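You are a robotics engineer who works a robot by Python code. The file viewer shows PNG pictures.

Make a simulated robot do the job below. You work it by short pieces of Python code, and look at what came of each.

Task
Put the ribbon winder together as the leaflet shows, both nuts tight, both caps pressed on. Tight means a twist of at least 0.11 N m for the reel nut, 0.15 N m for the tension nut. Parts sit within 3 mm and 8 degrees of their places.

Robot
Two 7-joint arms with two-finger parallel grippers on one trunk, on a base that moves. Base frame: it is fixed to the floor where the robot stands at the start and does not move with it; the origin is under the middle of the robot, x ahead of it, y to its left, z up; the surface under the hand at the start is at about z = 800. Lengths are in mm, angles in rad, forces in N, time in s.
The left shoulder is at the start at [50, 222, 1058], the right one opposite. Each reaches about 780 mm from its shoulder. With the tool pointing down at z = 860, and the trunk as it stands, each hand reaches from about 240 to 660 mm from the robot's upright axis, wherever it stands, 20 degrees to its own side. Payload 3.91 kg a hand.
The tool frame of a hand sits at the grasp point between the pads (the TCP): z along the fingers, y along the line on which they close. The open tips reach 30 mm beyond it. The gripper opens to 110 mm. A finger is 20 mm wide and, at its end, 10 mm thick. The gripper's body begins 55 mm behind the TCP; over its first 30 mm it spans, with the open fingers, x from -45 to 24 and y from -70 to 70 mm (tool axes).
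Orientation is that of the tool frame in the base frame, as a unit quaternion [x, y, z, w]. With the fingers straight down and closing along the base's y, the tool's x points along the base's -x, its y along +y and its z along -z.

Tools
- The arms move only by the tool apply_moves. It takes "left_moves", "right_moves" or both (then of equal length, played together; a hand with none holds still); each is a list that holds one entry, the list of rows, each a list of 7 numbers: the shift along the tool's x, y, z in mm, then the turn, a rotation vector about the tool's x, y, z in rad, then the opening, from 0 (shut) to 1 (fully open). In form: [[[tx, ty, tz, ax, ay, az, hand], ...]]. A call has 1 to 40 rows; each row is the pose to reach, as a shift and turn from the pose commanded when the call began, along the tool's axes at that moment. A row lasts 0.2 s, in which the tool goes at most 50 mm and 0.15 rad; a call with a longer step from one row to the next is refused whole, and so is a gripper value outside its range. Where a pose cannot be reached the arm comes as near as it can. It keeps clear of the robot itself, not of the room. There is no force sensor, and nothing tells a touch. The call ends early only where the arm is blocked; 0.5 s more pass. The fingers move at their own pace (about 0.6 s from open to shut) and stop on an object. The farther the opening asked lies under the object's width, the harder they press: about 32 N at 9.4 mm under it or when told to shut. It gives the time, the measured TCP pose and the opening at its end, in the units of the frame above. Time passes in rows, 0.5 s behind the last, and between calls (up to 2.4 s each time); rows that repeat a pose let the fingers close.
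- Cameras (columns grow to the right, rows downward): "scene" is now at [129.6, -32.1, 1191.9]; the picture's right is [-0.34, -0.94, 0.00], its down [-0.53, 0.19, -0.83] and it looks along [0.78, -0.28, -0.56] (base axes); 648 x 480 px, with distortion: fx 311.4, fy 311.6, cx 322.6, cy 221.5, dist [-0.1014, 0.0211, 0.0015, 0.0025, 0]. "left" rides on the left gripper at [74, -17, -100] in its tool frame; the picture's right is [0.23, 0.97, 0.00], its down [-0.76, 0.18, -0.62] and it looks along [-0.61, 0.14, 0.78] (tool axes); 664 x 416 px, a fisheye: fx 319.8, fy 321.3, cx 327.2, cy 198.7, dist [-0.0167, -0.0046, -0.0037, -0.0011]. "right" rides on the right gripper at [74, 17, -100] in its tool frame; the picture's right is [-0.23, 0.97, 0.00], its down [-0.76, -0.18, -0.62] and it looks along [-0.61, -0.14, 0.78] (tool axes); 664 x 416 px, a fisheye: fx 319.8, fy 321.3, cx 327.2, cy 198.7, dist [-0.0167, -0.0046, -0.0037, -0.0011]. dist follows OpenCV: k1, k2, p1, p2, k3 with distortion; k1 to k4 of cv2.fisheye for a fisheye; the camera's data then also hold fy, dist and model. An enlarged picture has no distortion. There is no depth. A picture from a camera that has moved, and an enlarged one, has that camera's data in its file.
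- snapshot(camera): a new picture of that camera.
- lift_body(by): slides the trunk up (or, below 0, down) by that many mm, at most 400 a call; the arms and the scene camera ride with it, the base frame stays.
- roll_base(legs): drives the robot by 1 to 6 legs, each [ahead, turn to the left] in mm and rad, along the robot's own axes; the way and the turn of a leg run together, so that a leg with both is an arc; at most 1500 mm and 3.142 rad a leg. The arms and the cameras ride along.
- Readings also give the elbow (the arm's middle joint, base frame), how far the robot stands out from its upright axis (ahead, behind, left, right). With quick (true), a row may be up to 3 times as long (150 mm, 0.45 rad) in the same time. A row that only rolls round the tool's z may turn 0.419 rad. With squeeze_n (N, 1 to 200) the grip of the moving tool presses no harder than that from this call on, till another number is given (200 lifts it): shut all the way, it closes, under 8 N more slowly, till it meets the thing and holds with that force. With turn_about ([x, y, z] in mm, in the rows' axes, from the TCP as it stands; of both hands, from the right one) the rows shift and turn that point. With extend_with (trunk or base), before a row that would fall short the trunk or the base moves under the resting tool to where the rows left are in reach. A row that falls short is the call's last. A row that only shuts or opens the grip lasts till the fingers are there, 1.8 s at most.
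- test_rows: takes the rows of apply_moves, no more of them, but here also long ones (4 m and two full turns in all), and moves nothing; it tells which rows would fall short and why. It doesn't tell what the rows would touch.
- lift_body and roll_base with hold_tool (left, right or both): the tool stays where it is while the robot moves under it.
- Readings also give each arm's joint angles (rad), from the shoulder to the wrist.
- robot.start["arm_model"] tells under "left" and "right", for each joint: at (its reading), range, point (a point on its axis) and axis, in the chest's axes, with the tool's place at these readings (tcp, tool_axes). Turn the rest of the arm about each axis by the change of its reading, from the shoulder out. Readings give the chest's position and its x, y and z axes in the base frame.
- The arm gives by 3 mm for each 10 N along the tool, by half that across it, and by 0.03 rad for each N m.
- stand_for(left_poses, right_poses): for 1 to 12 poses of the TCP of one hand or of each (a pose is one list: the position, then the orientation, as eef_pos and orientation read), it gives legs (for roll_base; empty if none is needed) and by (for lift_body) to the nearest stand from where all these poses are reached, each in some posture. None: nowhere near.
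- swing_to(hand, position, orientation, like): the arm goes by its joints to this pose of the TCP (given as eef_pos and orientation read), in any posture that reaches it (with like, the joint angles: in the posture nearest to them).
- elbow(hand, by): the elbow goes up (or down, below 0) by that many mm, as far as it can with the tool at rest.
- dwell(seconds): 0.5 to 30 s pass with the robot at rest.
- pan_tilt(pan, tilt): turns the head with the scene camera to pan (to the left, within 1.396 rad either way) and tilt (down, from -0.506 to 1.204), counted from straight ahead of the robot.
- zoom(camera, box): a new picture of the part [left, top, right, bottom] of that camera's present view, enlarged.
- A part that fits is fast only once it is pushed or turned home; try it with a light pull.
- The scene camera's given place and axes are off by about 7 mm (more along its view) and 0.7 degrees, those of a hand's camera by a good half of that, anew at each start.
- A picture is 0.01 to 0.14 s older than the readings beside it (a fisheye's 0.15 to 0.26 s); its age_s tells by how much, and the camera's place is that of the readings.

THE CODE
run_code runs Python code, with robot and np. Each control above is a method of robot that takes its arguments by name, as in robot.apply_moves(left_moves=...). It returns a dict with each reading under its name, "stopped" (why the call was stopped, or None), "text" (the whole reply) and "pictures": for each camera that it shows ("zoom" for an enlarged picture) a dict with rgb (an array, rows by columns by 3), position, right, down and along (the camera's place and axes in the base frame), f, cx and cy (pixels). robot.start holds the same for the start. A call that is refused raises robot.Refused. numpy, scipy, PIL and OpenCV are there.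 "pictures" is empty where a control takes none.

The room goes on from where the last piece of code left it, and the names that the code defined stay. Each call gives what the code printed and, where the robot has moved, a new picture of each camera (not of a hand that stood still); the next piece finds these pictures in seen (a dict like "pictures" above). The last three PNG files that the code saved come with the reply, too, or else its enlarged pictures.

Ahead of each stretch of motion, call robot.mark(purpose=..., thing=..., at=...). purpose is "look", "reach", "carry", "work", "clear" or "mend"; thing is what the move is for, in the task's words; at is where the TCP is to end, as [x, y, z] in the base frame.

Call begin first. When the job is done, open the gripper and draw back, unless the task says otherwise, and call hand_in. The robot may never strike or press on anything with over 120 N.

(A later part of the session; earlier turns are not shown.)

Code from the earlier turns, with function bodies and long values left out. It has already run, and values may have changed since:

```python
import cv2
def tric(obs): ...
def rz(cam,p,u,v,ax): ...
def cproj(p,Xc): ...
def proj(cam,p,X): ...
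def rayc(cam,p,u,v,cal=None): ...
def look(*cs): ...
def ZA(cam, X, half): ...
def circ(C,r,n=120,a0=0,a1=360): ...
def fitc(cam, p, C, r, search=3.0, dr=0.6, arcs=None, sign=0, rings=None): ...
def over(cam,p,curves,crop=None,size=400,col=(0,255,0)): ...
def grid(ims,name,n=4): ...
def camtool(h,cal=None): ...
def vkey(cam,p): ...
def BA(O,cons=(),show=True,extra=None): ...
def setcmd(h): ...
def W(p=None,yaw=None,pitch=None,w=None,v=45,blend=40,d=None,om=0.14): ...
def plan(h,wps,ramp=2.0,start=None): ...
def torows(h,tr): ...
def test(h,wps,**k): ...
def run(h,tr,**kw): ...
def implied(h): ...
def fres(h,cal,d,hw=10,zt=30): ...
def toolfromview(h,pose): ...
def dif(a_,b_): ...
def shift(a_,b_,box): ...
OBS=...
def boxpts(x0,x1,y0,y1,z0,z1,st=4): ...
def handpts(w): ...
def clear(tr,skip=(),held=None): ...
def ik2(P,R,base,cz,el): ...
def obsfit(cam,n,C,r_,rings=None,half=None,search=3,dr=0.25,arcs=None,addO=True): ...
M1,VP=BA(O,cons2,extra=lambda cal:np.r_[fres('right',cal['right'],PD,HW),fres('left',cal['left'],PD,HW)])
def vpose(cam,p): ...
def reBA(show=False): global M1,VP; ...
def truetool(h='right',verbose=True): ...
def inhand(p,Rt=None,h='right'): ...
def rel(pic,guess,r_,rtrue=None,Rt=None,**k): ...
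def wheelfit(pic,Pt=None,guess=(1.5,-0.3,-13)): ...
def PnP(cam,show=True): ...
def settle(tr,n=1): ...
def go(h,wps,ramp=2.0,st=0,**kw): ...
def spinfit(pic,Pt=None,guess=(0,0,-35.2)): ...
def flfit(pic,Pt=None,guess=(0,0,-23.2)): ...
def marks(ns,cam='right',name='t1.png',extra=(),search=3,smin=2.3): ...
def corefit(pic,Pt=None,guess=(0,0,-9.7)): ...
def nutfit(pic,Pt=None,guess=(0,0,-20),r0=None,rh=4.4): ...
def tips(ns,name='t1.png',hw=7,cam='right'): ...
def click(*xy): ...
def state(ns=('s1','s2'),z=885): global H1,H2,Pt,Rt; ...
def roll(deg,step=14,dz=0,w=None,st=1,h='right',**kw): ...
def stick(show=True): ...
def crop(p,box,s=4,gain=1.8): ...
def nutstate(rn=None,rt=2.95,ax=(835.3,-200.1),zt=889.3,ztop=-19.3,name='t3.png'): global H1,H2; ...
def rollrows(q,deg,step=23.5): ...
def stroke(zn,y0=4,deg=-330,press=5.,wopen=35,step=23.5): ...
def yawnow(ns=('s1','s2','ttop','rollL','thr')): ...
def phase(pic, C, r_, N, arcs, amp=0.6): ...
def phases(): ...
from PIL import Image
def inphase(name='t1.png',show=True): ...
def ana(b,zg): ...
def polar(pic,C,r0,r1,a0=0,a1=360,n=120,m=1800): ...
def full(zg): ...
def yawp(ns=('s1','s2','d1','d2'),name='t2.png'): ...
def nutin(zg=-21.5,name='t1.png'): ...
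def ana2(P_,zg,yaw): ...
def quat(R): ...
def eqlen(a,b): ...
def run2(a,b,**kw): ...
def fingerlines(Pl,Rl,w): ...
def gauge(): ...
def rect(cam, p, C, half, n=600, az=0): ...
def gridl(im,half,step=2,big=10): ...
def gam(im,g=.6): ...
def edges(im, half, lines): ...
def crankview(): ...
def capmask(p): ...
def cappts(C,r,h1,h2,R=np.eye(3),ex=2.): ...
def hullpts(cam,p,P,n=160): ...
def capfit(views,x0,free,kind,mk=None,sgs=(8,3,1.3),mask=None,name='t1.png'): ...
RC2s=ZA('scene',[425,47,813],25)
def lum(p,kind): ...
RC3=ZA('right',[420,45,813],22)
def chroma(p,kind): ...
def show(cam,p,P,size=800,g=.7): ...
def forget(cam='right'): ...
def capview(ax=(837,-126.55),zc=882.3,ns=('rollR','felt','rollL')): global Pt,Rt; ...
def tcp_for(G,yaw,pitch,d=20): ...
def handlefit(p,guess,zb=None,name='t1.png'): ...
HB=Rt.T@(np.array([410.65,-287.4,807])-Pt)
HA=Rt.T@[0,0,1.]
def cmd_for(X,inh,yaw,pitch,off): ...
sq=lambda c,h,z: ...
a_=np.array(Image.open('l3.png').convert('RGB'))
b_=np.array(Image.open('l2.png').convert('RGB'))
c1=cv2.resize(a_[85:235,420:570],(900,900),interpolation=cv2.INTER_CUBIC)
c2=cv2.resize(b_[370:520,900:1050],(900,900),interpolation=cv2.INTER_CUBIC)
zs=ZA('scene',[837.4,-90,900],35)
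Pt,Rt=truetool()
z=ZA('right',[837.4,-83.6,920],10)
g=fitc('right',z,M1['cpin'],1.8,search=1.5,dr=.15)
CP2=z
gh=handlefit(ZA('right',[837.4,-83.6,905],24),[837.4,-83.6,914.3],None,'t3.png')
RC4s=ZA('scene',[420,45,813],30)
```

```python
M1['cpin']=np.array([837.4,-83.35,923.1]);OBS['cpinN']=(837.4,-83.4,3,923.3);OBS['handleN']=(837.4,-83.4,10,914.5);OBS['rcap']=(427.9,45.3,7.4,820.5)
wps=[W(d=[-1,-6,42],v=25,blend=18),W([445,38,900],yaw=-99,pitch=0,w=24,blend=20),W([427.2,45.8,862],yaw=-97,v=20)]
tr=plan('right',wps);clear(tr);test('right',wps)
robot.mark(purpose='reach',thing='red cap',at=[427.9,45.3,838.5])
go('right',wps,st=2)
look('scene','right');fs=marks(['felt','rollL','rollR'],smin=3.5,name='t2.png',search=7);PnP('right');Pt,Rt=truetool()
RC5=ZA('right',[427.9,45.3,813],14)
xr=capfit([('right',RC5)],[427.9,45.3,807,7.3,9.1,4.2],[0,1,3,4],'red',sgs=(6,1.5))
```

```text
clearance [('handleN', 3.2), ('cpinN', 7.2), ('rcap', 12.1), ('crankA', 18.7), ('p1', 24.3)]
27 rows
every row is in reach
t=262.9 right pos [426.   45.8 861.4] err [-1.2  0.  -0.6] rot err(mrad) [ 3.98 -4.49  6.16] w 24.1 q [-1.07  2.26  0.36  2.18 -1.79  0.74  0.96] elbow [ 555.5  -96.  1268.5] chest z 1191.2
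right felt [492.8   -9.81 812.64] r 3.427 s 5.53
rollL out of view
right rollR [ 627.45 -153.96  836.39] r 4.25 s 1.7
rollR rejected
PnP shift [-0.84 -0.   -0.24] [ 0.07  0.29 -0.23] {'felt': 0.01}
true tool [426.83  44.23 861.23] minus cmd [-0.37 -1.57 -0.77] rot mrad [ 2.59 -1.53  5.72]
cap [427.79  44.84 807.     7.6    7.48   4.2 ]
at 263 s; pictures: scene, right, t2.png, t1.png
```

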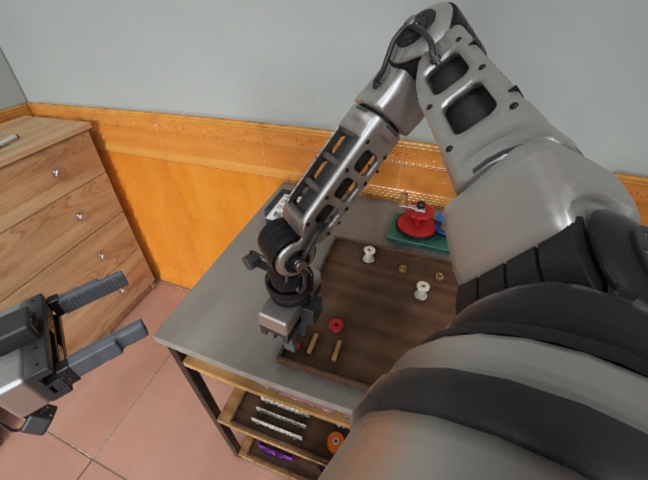

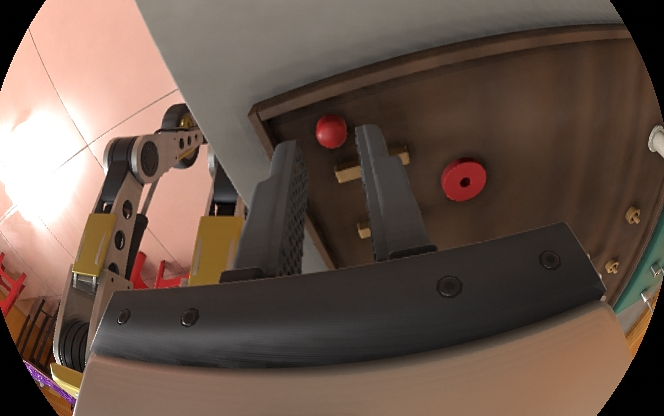

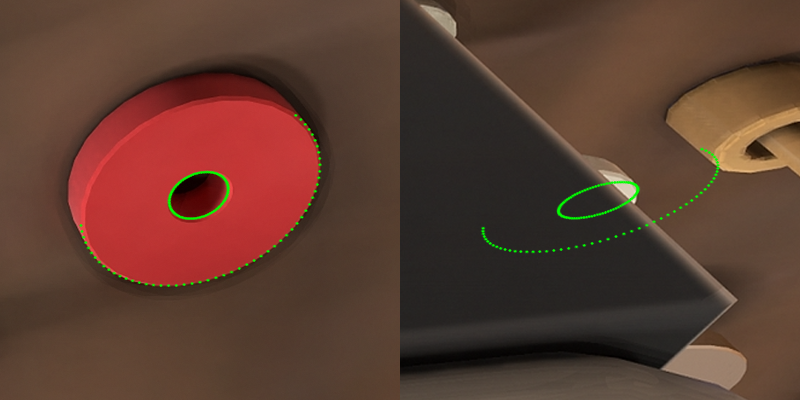

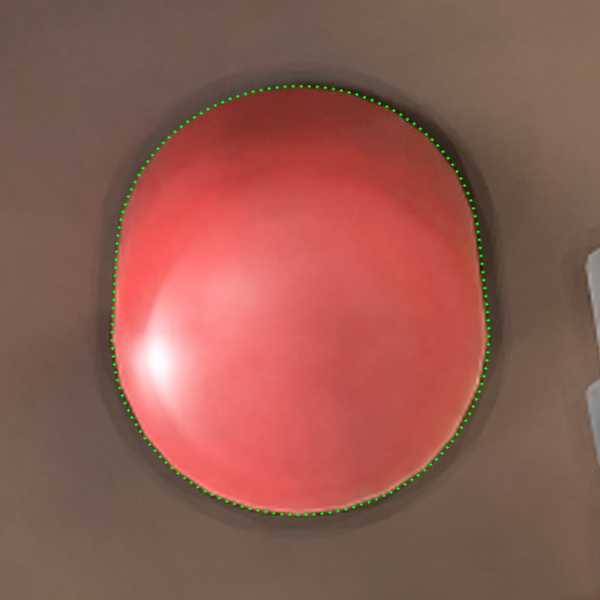

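```python
go('right',[W([428.1,46.3,839.4],w=22,v=12)],ramp=1)
go('right',[W(w=0)],ramp=0,squeeze_n=200)
look('right');fs=marks(['felt'],smin=3.5,name='t2.png',search=7);PnP('right');Pt,Rt=truetool()
RC6=ZA('right',[427.9,45,813],14)
xr=capfit([('right',RC6)],[427.8,44.9,807,7.55,7.6,4.2],[0,1],'red',sgs=(5,1.5),mask=lambda q,n:np.abs(n[:,1])>.6)
```

```text
t=264.1 right pos [427.7  45.2 839.7] err [-0.4 -1.1  0.3] rot err(mrad) [ 2.65 -3.    3.33] w 22.6 q [-1.16  2.29  0.38  2.13 -1.85  0.7   1.01] elbow [ 556.4  -85.5 1250.3] chest z 1191.3
t=264.7 right pos [427.7  45.2 839.8] err [-0.4 -1.1  0.4] rot err(mrad) [ 2.65 -3.    3.33] w 14.1 q [-1.16  2.28  0.38  2.13 -1.85  0.7   1.01] elbow [ 556.4  -85.5 1250.3] chest z 1191.3
right felt [493.24 -10.34 812.64] r 3.455 s 5.47
PnP shift [-1.15  0.15 -0.54] [ 0.19  0.35 -0.29] {'felt': 0.01}
true tool [427.38  45.25 839.43] minus cmd [-0.72 -1.05  0.03] rot mrad [ 3.59 -2.77  3.28]
cap [427.4   45.26 807.     7.55   7.6    4.2 ]
at 265 s; pictures: scene, right, t2.png, t1.png
```

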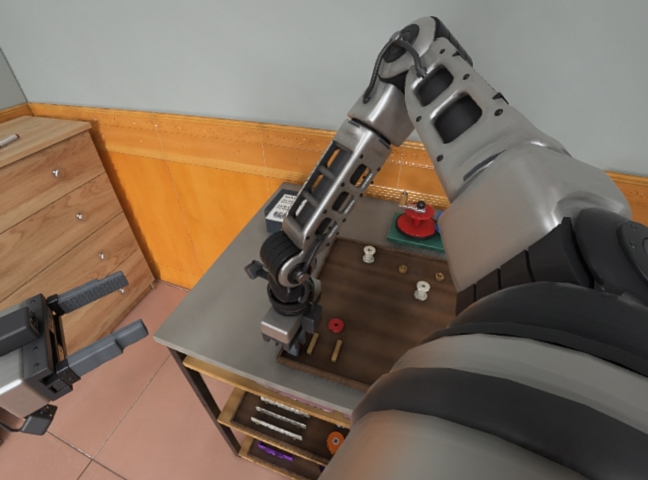

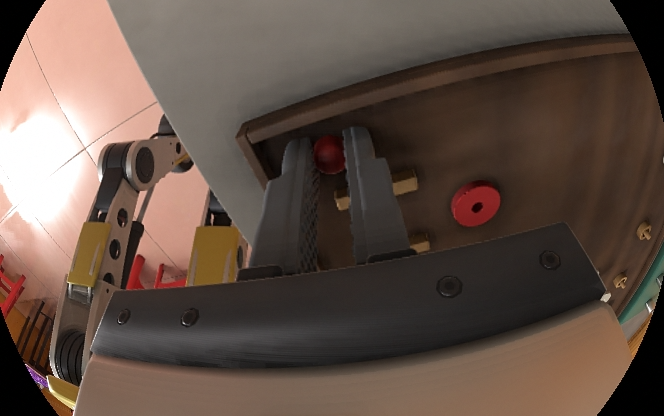

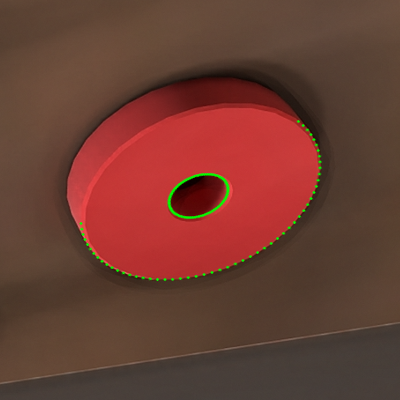

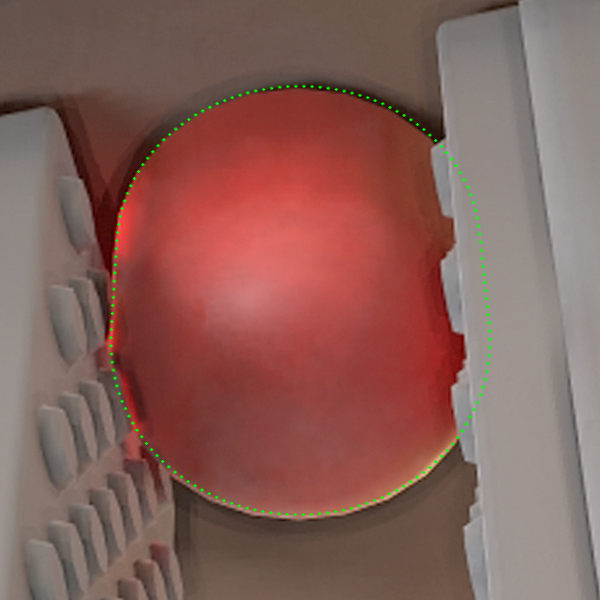

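```python
CAPH=Rt.T@(np.array([427.4,45.2,807])-Pt);CAPD=(7.55,7.6,4.2);print(CAPH);OBS.pop('rcap')
T=cmd_for(M1['cpin']+[0,0,2.5],CAPH,-97,0,[1.0,1.0,-.2]);print(T)
wps=[W(d=[0,0,35],v=25,blend=20),W(T+[-16,5,20],blend=14),W(T,v=12)]
tr=plan('right',wps);clear(tr);test('right',wps)
robot.mark(purpose='carry',thing='red cap, onto the tip of the crank pin',at=[837.4,-83.4,948])
go('right',wps,st=2)
look('scene','right');fs=marks(['rollL','rollR','thr','s1','s2','felt'],smin=3.5,name='t2.png',search=7);PnP('right');Pt,Rt=truetool();print('cap bottom',Pt+Rt@CAPH)
z=ZA('right',[837.4,-83.4,915],26);zs=ZA('scene',[837.4,-83.4,920],25)
grid([gam(over('right',z,[circ(np.array([837.4,-83.3,884.3]),9.95,40),circ(np.array([837.4,-83.3,914.3]),8,40),circ(Pt+Rt@CAPH,7.55,40)],size=800)),cv2.resize(zs['rgb'],(1080,800))],'t1.png')
```

```text
[-0.18 -0.04 32.43]
[836.47 -84.18 958.23]
clearance [('cpinN', 4.9), ('handleN', 13.7), ('p1', 37.6), ('crankA', 45.2), ('felt', 46.8)]
15 rows
every row is in reach
t=268.4 right pos [836.2 -82.3 958.4] err [-0.27  1.88  0.17] rot err(mrad) [ 2.65 -3.    3.33] w 14.1 q [-1.05  1.92  0.27  0.69 -0.8   1.24 -1.02] elbow [ 575.5 -190.  1230.9] chest z 1192.1
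right rollL [692.37 -29.76 836.27] r 4.4 s 7.06
right rollR [ 618.15 -157.18  836.39] r 4.411 s 6.23
right thr [ 830.74 -197.19  889.3 ] r 2.812 s 1.7
thr rejected
right s1 [ 805.16 -261.48  830.58] r 4.825 s 1.86
s1 rejected
right s2 [ 864.81 -289.    830.64] r 5.055 s 1.15
s2 rejected
right felt [491.29  -8.9  812.64] r 3.45 s 5.25
PnP shift [-0.81 -0.44 -0.89] [ 0.42 -0.01  0.73] {'felt': 0.06, 'rollL': 0.02, 'rollR': 0.07}
true tool [837.13 -83.28 957.34] minus cmd [ 0.66  0.9  -0.89] rot mrad [ 1.84 -1.32  5.7 ]
cap bottom [837.11 -83.39 924.91]
at 268 s; pictures: scene, right, t2.png, t1.png
```

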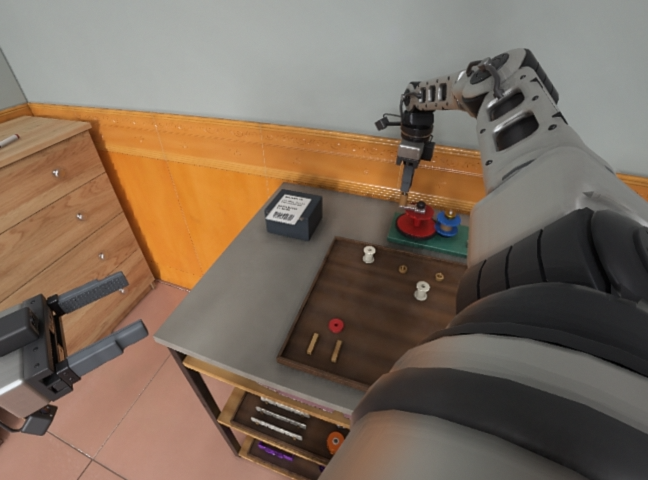

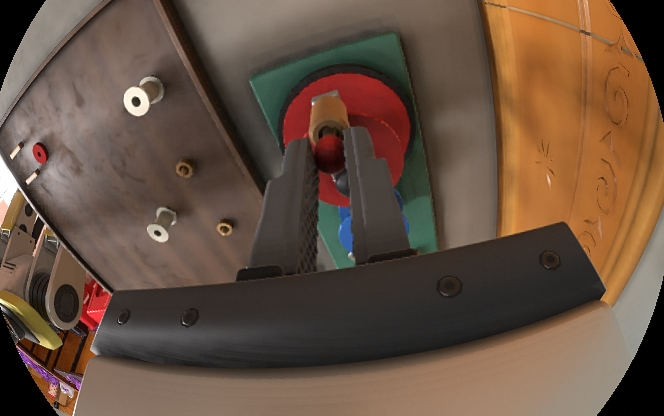

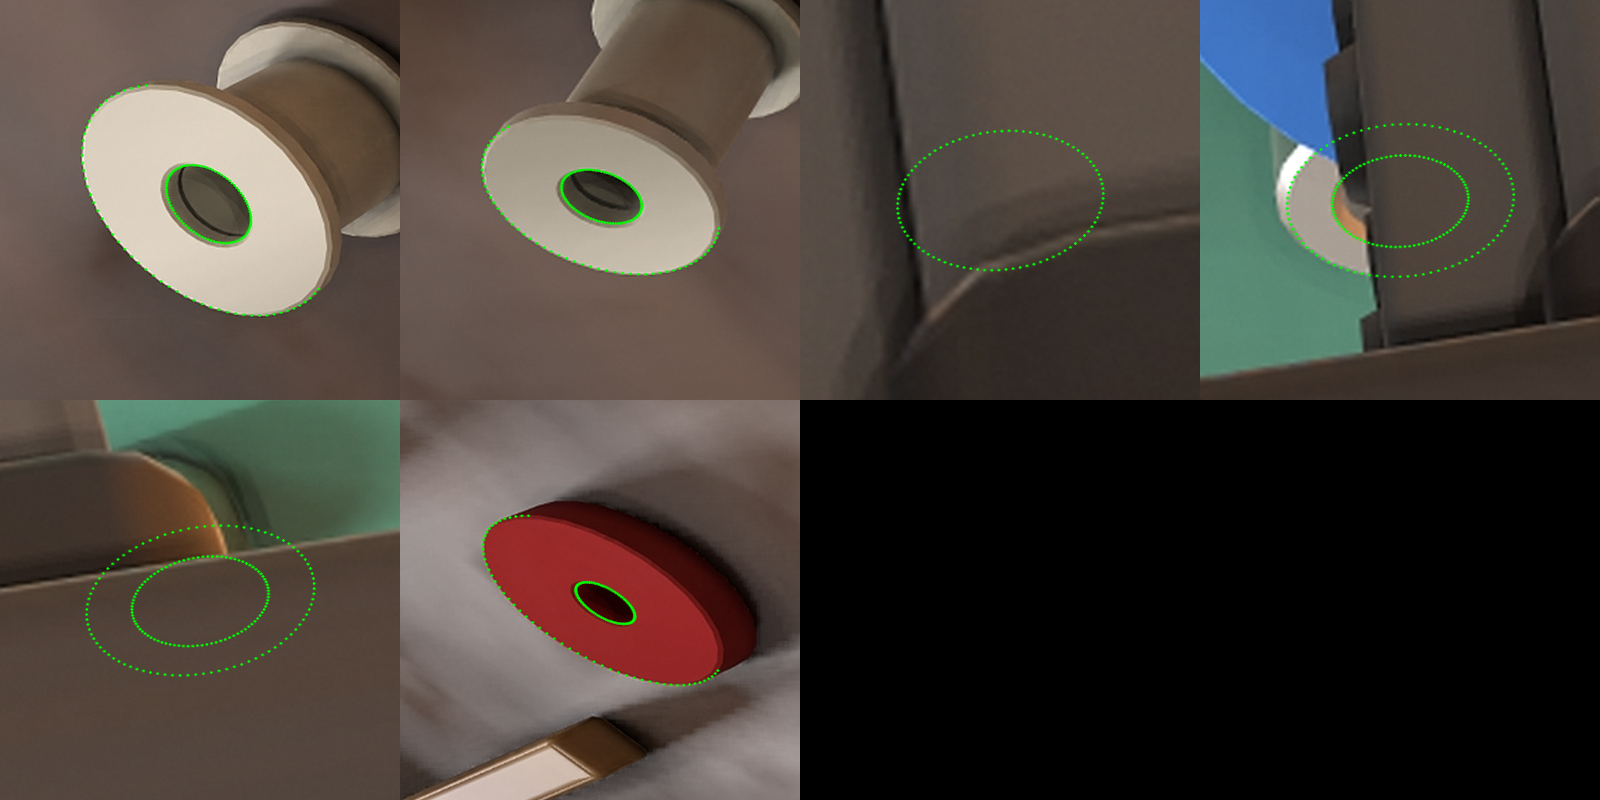

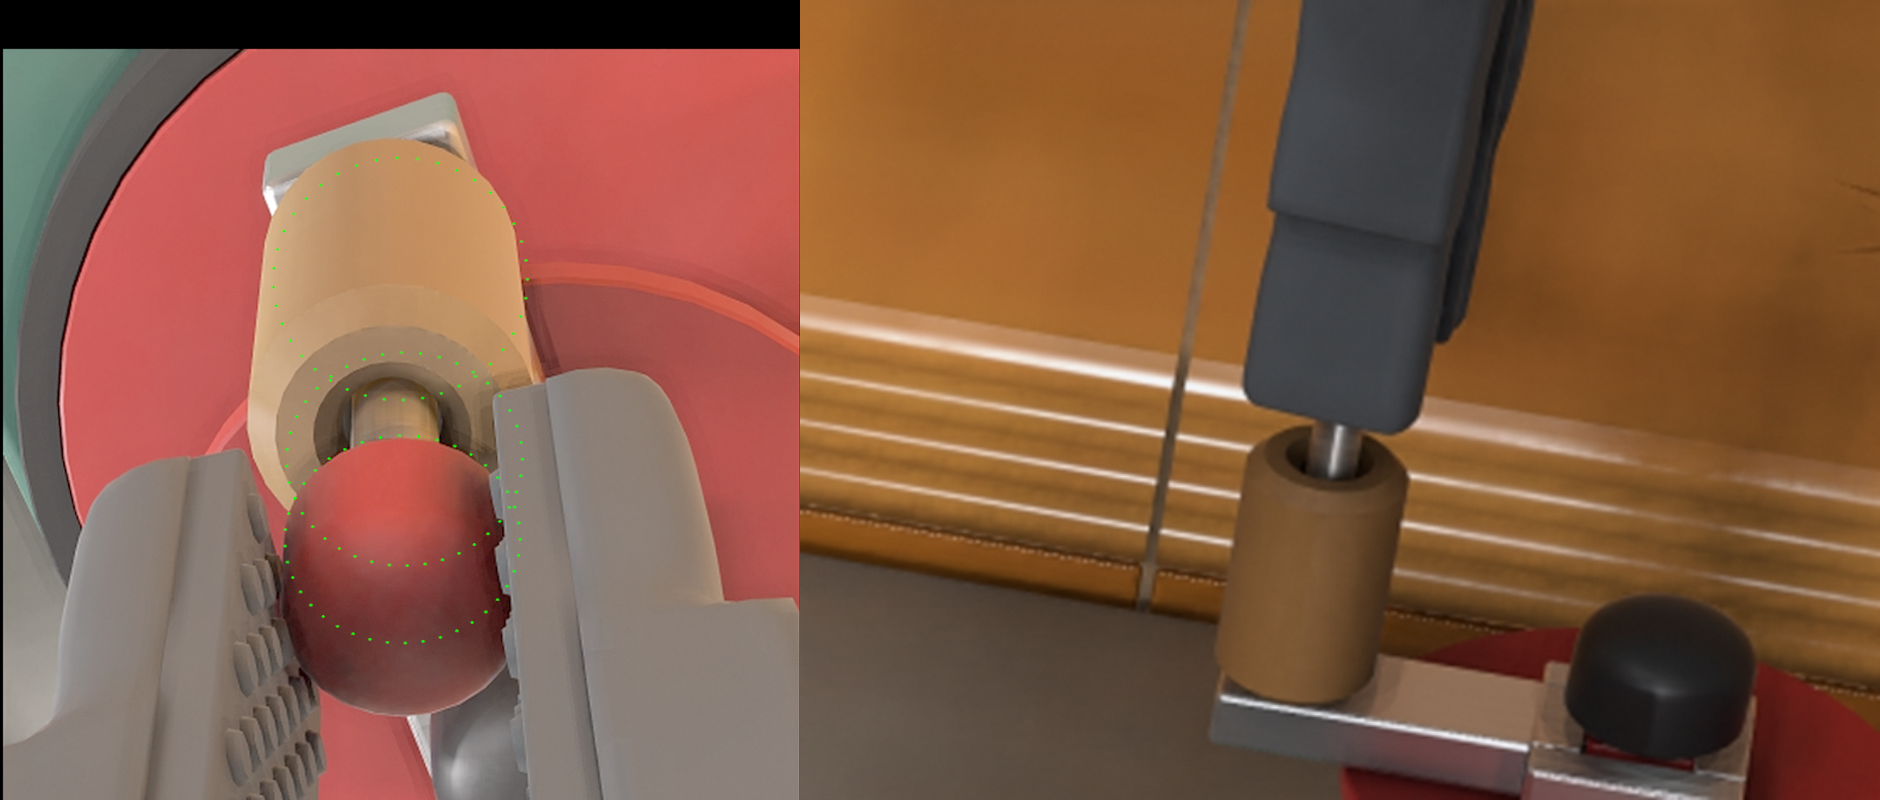

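```python
z=ZA('right',[837,-82,914],13)
g=fitc('right',z,[836.8,-81.6,914.3],5.3,search=1.5,dr=.15,arcs=[(-100,100)],rings=[(8.0,0,[(-100,100)])]);print(g['C'],g['r'])
X,e=tric([('right',z,*g['uv']),('right',gh['p'],*gh['uv'])]);print('handle top',X,e)
gt=fitc('right',CP2,M1['cpin'],1.8,search=1.5,dr=.15);print(rz('right',CP2,*gt['uv'],X[:2]))
grid([gam(over('right',z,g['draw']+[circ(np.r_[X[:2],916],3,30)],size=900))],'t1.png')
```

```text
[837.32 -81.05 914.3 ] 5.228709778458585
handle top [837.4  -81.7  913.07] [0.29 0.29]
(np.float64(0.3782605465937731), np.float64(921.9569503090443))
at 268 s; pictures: t1.png
```

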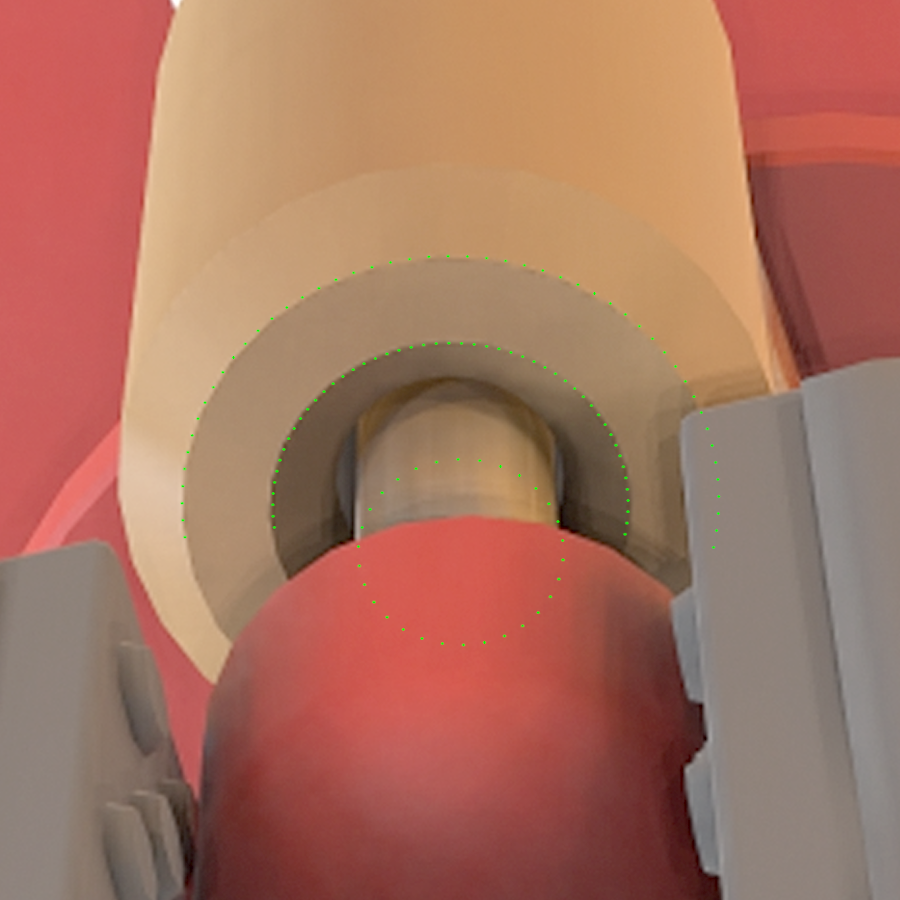

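```python
M1['cpin']=np.array([837.25,-81.8,921.9])
robot.mark(purpose='work',thing='red cap: press onto the crank pin',at=[837.2,-81.8,946.5])
go('right',[W(d=[0.1,1.5,-1],v=1.6,blend=0),W(d=[0,0,-10.3],v=2.5)],ramp=0,st=3)
def capview2():
    global Pt,Rt
    look('scene','right');fs=marks(['rollL','rollR','felt'],smin=3.5,name='t2.png',search=8);PnP('right');Pt,Rt=truetool();print('cap bottom',Pt+Rt@CAPH)
    z=ZA('right',[837.4,-82,912],24);zs=ZA('scene',[837.4,-100,905],30)
    grid([gam(over('right',z,[circ(np.array([837.3,-81.9,883.1]),9.95,40),circ(np.array([837.3,-81.7,913.1]),8,40),circ(Pt+Rt@CAPH,7.55,40)],size=800)),cv2.resize(zs['rgb'],(1080,800))],'t1.png')
capview2()
```

```text
t=270.2 right pos [836.7 -82.4 947. ] err [0.13 0.28 0.07] rot err(mrad) [ 2.65 -3.    3.33] w 14.1 q [-1.12  1.93  0.29  0.67 -0.76  1.22 -1.03] elbow [ 577.9 -183.  1222.3] chest z 1192.1
right rollL [693.12 -29.91 836.27] r 4.408 s 6.96
right rollR [ 619.4  -157.13  836.39] r 4.402 s 6.17
right felt [492.43  -8.99 812.64] r 3.444 s 5.1
PnP shift [-1.38 -0.17 -0.84] [-0.49  0.67  0.44] {'felt': 0.15, 'rollL': 0.04, 'rollR': 0.12}
true tool [837.01 -81.22 946.4 ] minus cmd [ 0.44  1.46 -0.54] rot mrad [ 2.56 -3.07  5.24]
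cap bottom [837.04 -81.3  913.96]
at 270 s; pictures: scene, right, t2.png, t1.png
```

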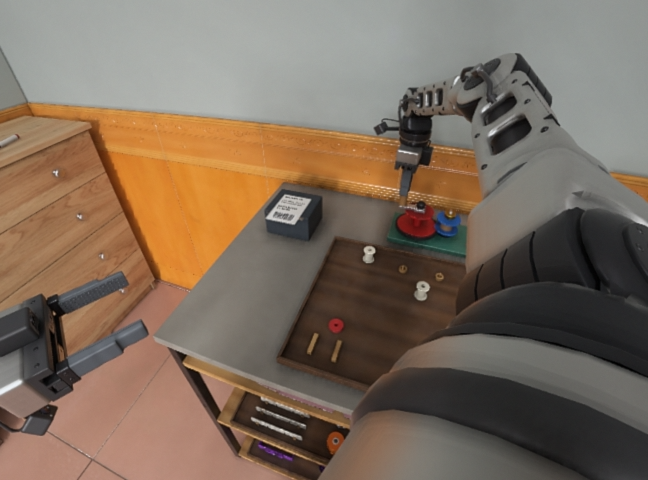

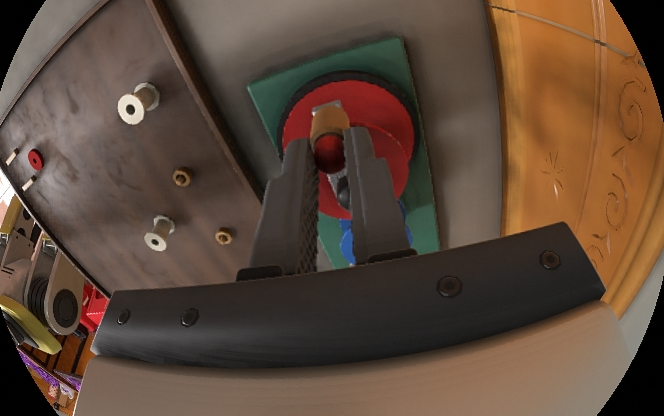

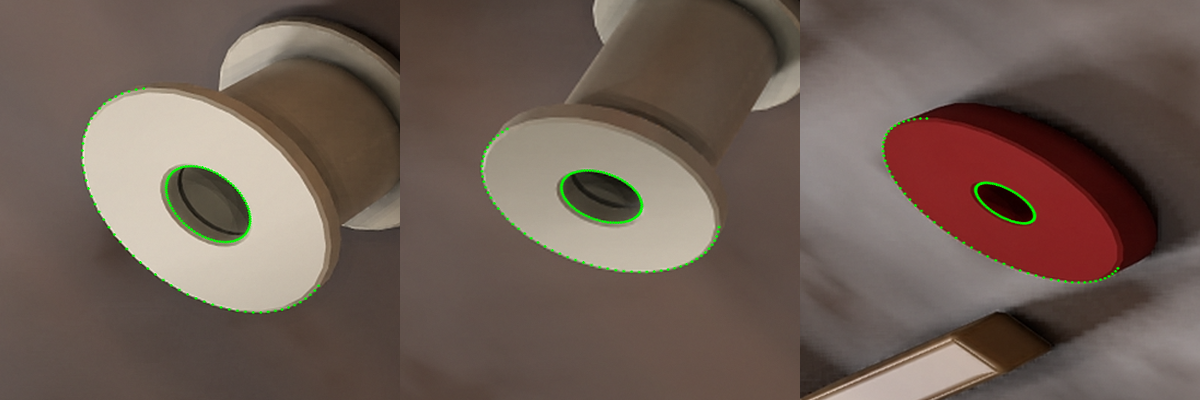

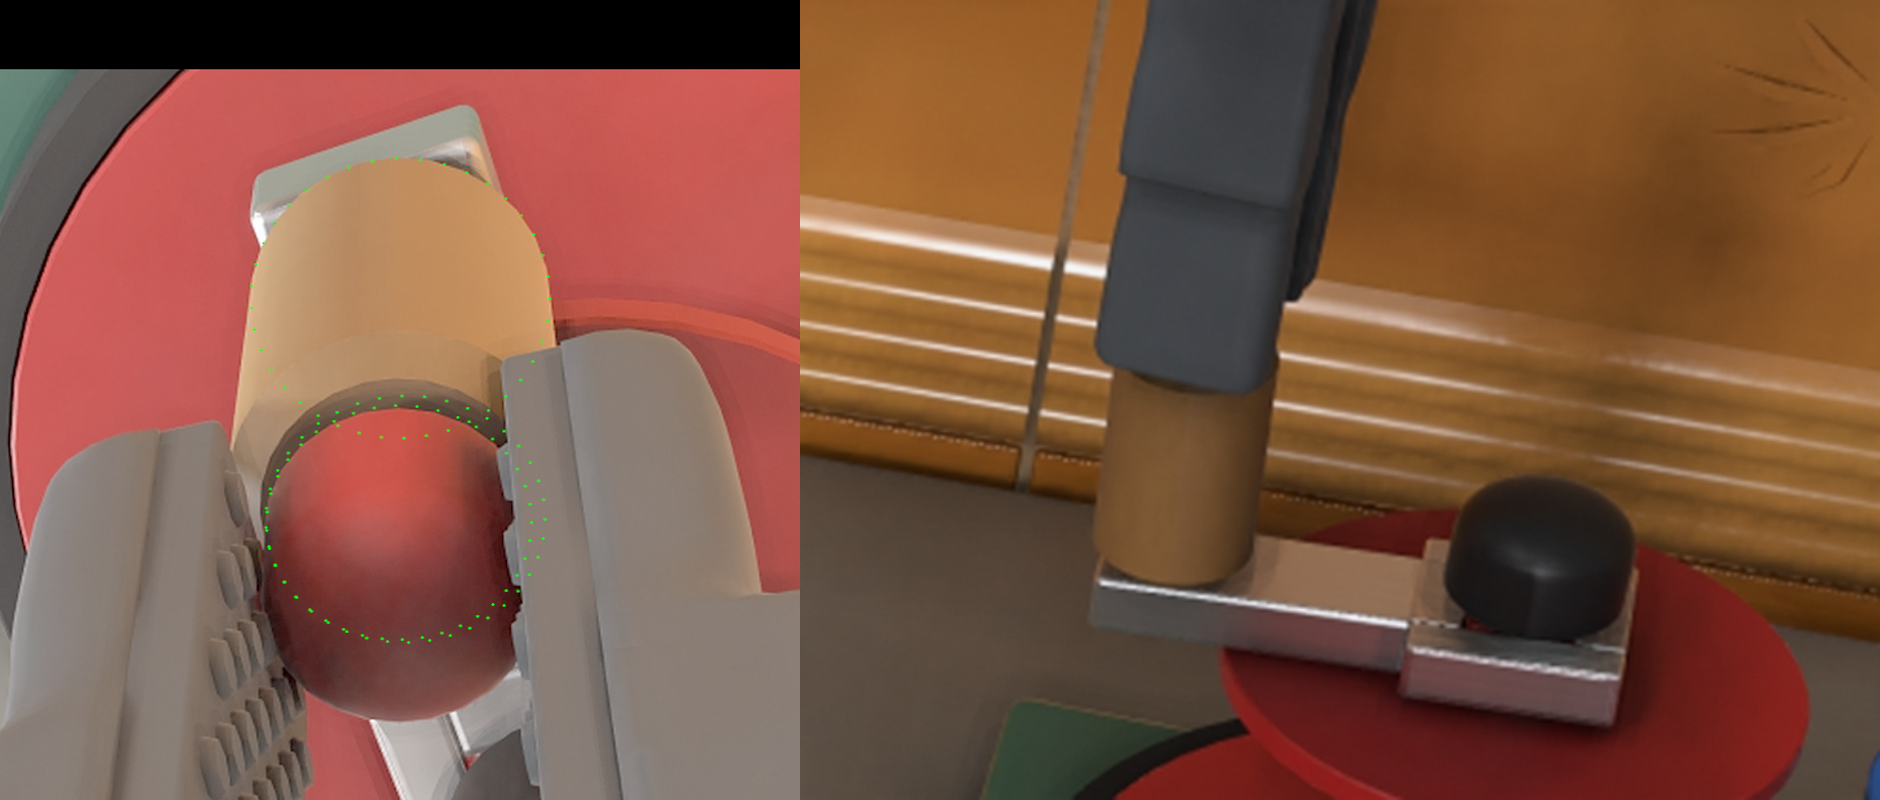

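```python
go('right',[W(d=[0,-1.5,-8],v=2.5)],ramp=0,st=3)
capview2()
```

```text
t=271.7 right pos [836.2 -81.1 944.5] err [-0.37  3.08  5.57] rot err(mrad) [ 5.13 -8.81  6.16] w 14.1 q [-1.14  1.93  0.3   0.66 -0.75  1.21 -1.03] elbow [ 578.7 -181.4 1219.5] chest z 1191.9
right rollL [692.73 -29.43 836.27] r 4.413 s 7.24
right rollR [ 618.99 -156.83  836.39] r 4.403 s 6.34
right felt [491.84  -8.46 812.64] r 3.443 s 5.11
PnP shift [-1.25 -0.59 -1.14] [-0.81  0.68  0.49] {'felt': 0.17, 'rollL': 0.05, 'rollR': 0.14}
true tool [837.14 -81.06 944.48] minus cmd [0.58 3.12 5.54] rot mrad [ 5.48 -7.54  6.  ]
cap bottom [837.32 -81.05 912.04]
at 272 s; pictures: scene, left, t2.png, t1.png
```

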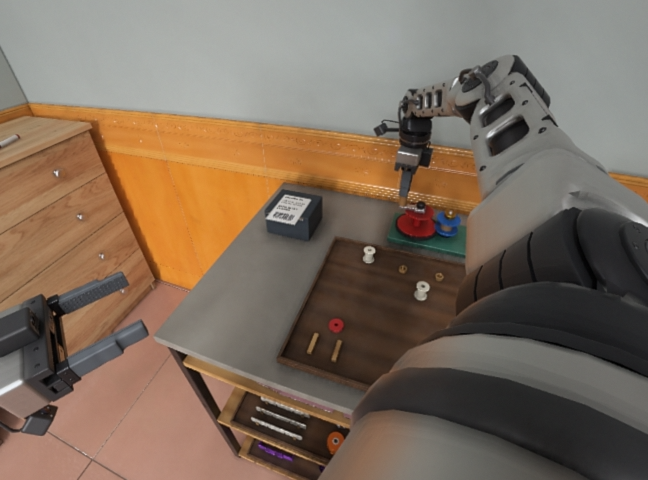

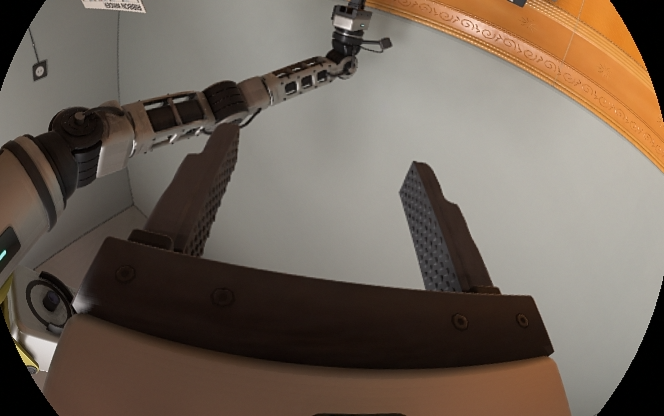

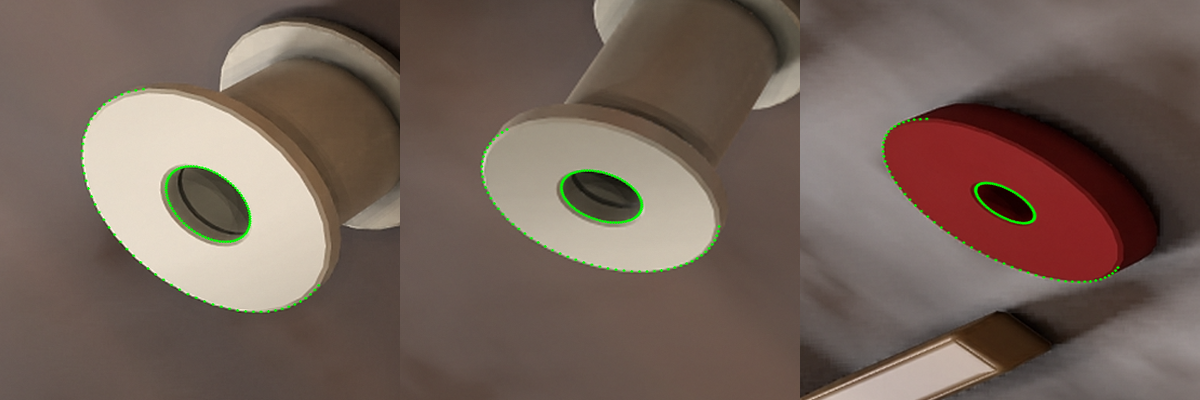

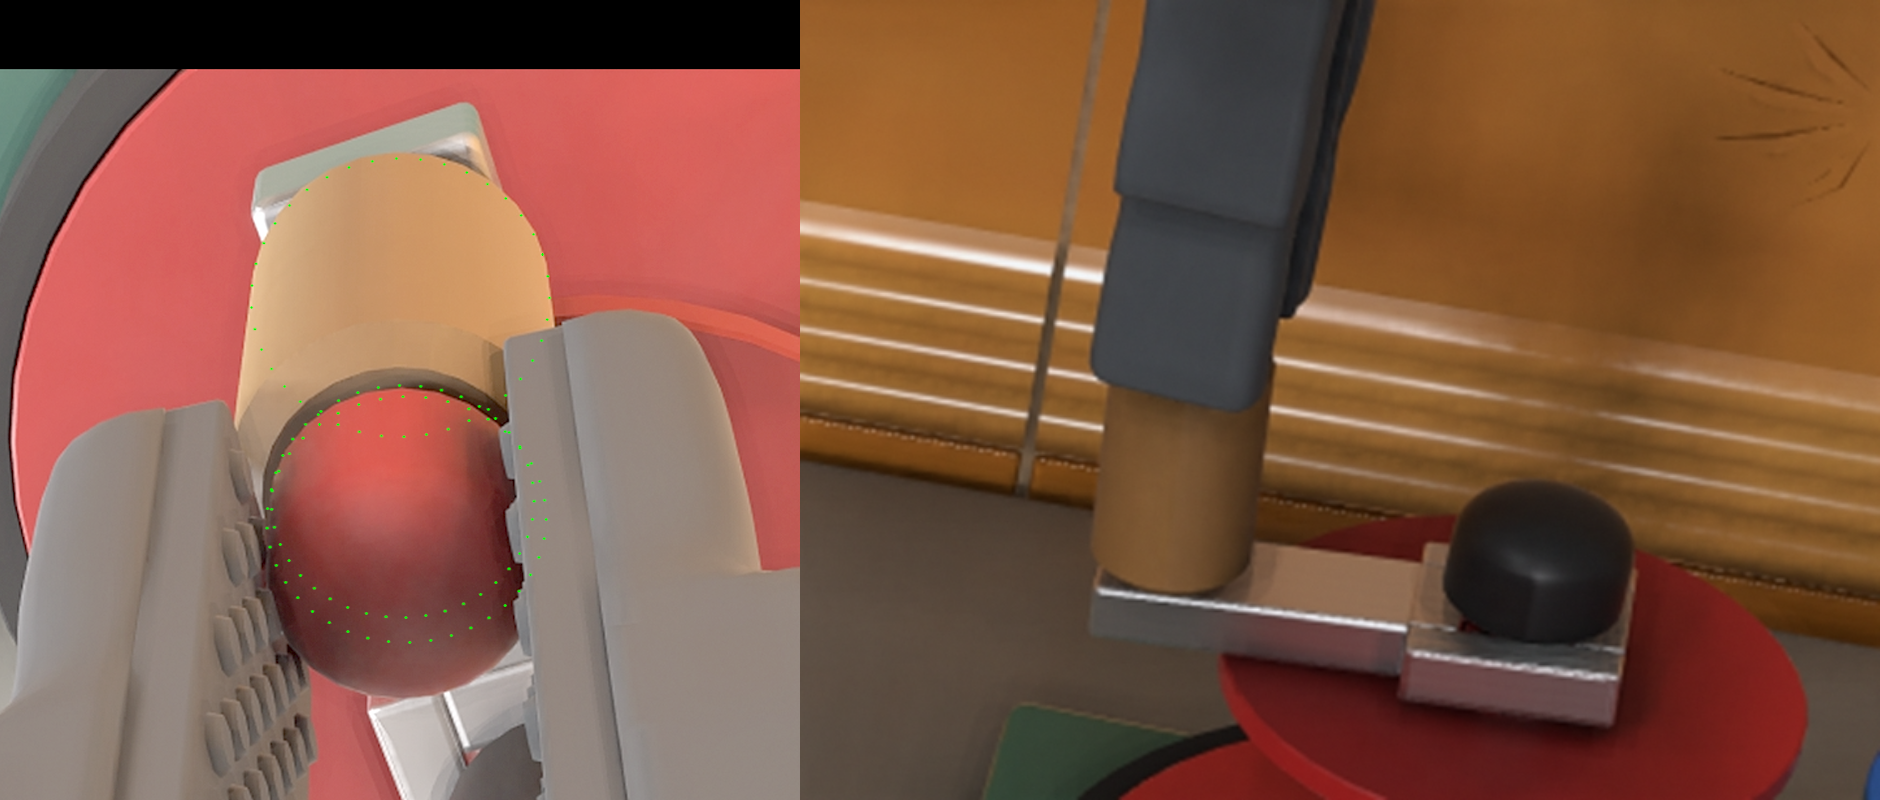

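```python
go('right',[W(d=[0,0,-2.4],v=2.5)],ramp=0,st=3)
capview2()
```

```text
t=272.6 right pos [836.2 -80.8 944.2] err [-0.37  3.38  7.67] rot err(mrad) [ 9.45 -7.66  3.33] w 14.1 q [-1.1   1.96  0.18  0.66 -0.65  1.19 -1.06] elbow [ 577.9 -178.9 1220.9] chest z 1188.0
right rollL [692.49 -30.98 836.27] r 4.405 s 6.97
right rollR [ 618.52 -158.58  836.39] r 4.411 s 6.67
right felt [491.79 -10.47 812.64] r 3.443 s 5.25
PnP shift [-0.82  0.45 -0.97] [ 0.88  0.7  -0.73] {'felt': 0.08, 'rollL': 0.04, 'rollR': 0.1}
true tool [837.1  -80.48 943.99] minus cmd [0.54 3.7  7.45] rot mrad [ 7.81 -7.51  5.07]
cap bottom [837.28 -80.4  911.55]
at 273 s; pictures: scene, t2.png, t1.png
```

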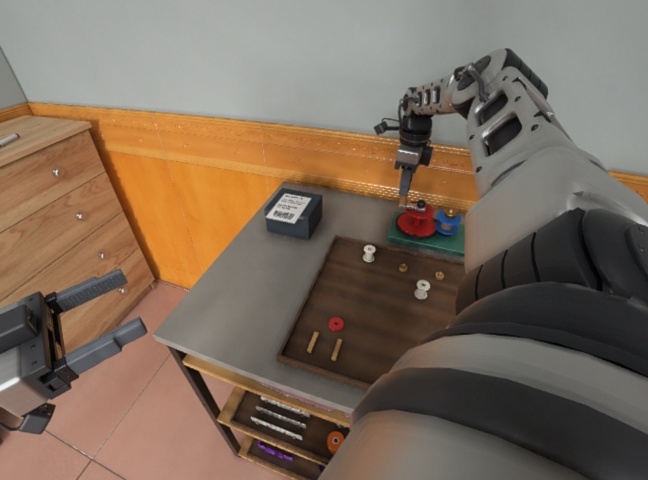

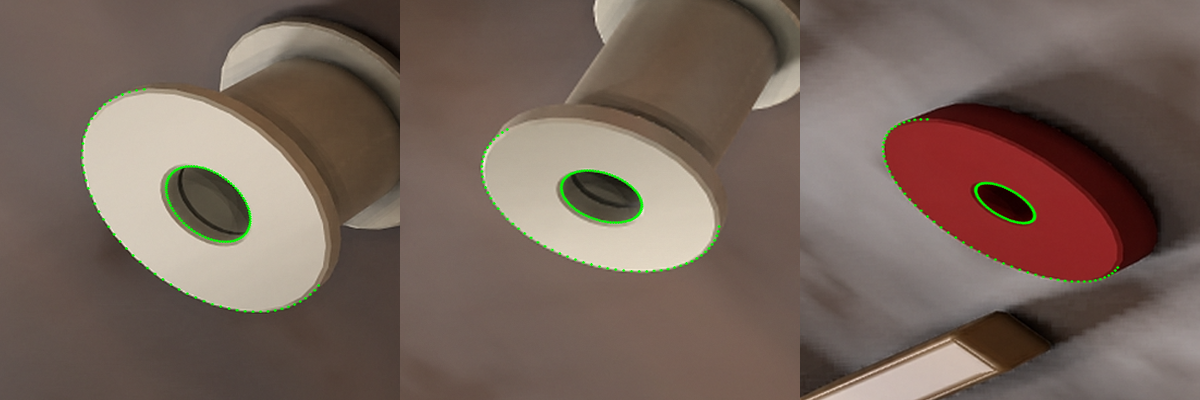

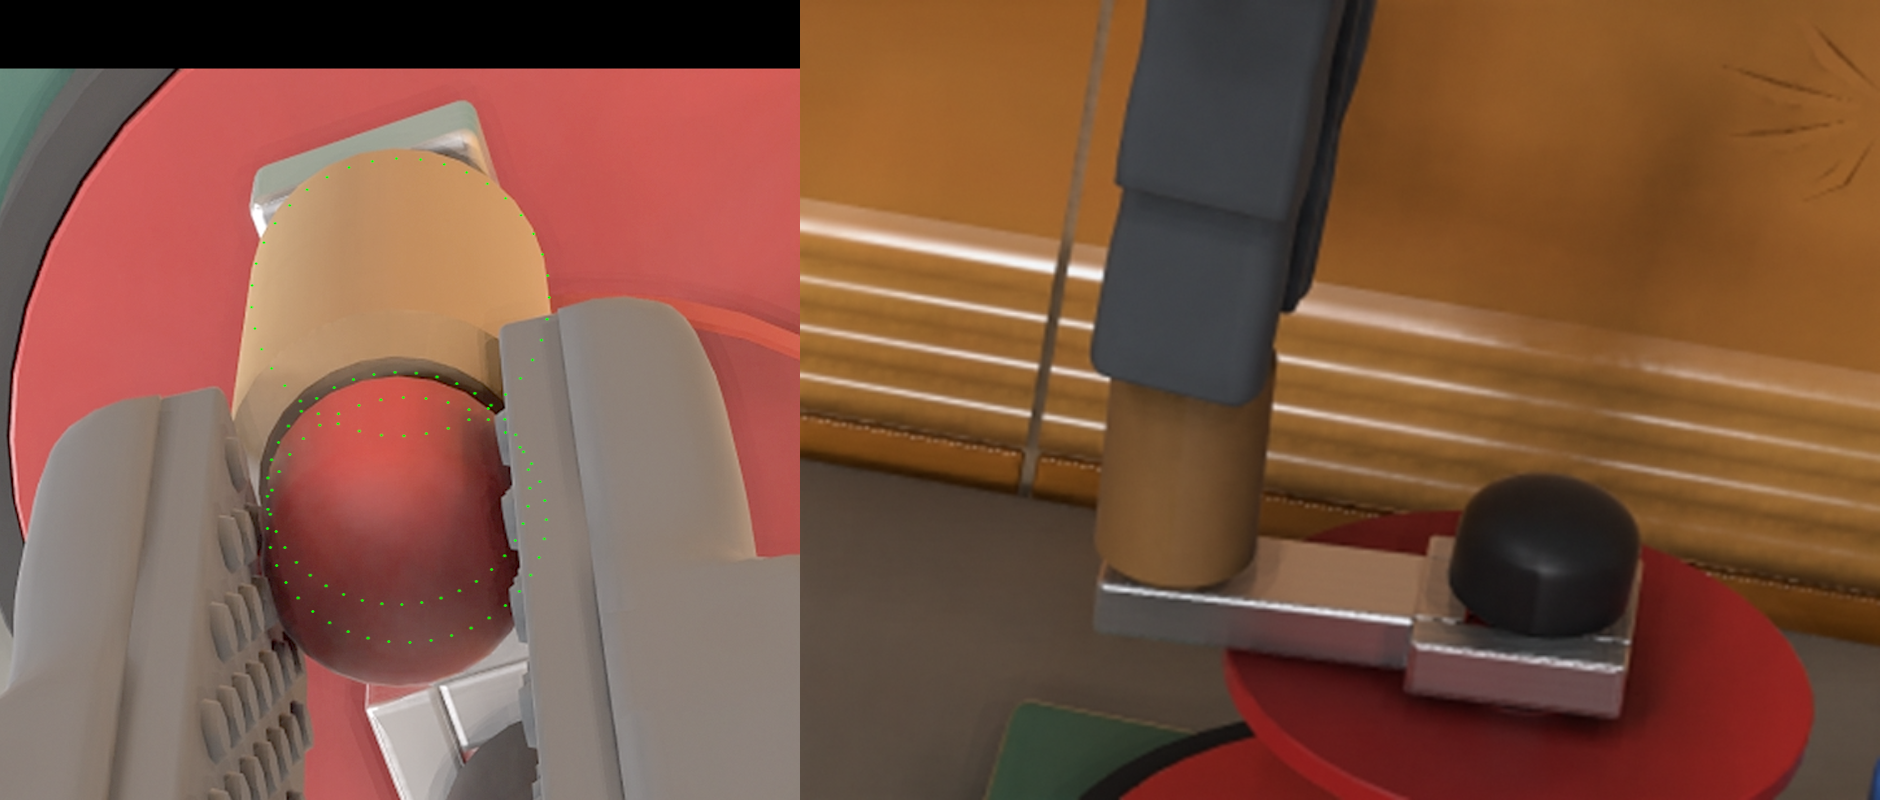

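```python
robot.mark(purpose='work',thing='red cap: try it with a light pull',at=[837.2,-82.5,949])
go('right',[W(d=[0,0.5,9.5],v=5,blend=0),W(d=[0,-0.5,4.2],v=2.5)],ramp=0,st=3)
capview2()
```

```text
t=274.1 right pos [835.1 -83.6 949.4] err [-1.47  0.58 -0.83] rot err(mrad) [ 2.65 -3.    3.33] w 14.1 q [-1.05  1.96  0.15  0.68 -0.67  1.21 -1.05] elbow [ 579.6 -180.  1226.4] chest z 1188.2
right rollL [691.82 -31.01 836.27] r 4.424 s 7.0
right rollR [ 617.35 -158.87  836.39] r 4.427 s 6.44
right felt [489.94  -9.93 812.64] r 3.461 s 5.31
PnP shift [-1.01  0.74 -1.55] [ 0.41 -0.47  0.86] {'felt': 0.14, 'rollL': 0.02, 'rollR': 0.07}
true tool [836.9  -83.23 948.73] minus cmd [ 0.34  0.95 -1.5 ] rot mrad [ 4.17 -0.95  4.39]
cap bottom [836.87 -83.26 916.29]
at 274 s; pictures: scene, right, left, t2.png, t1.png
```

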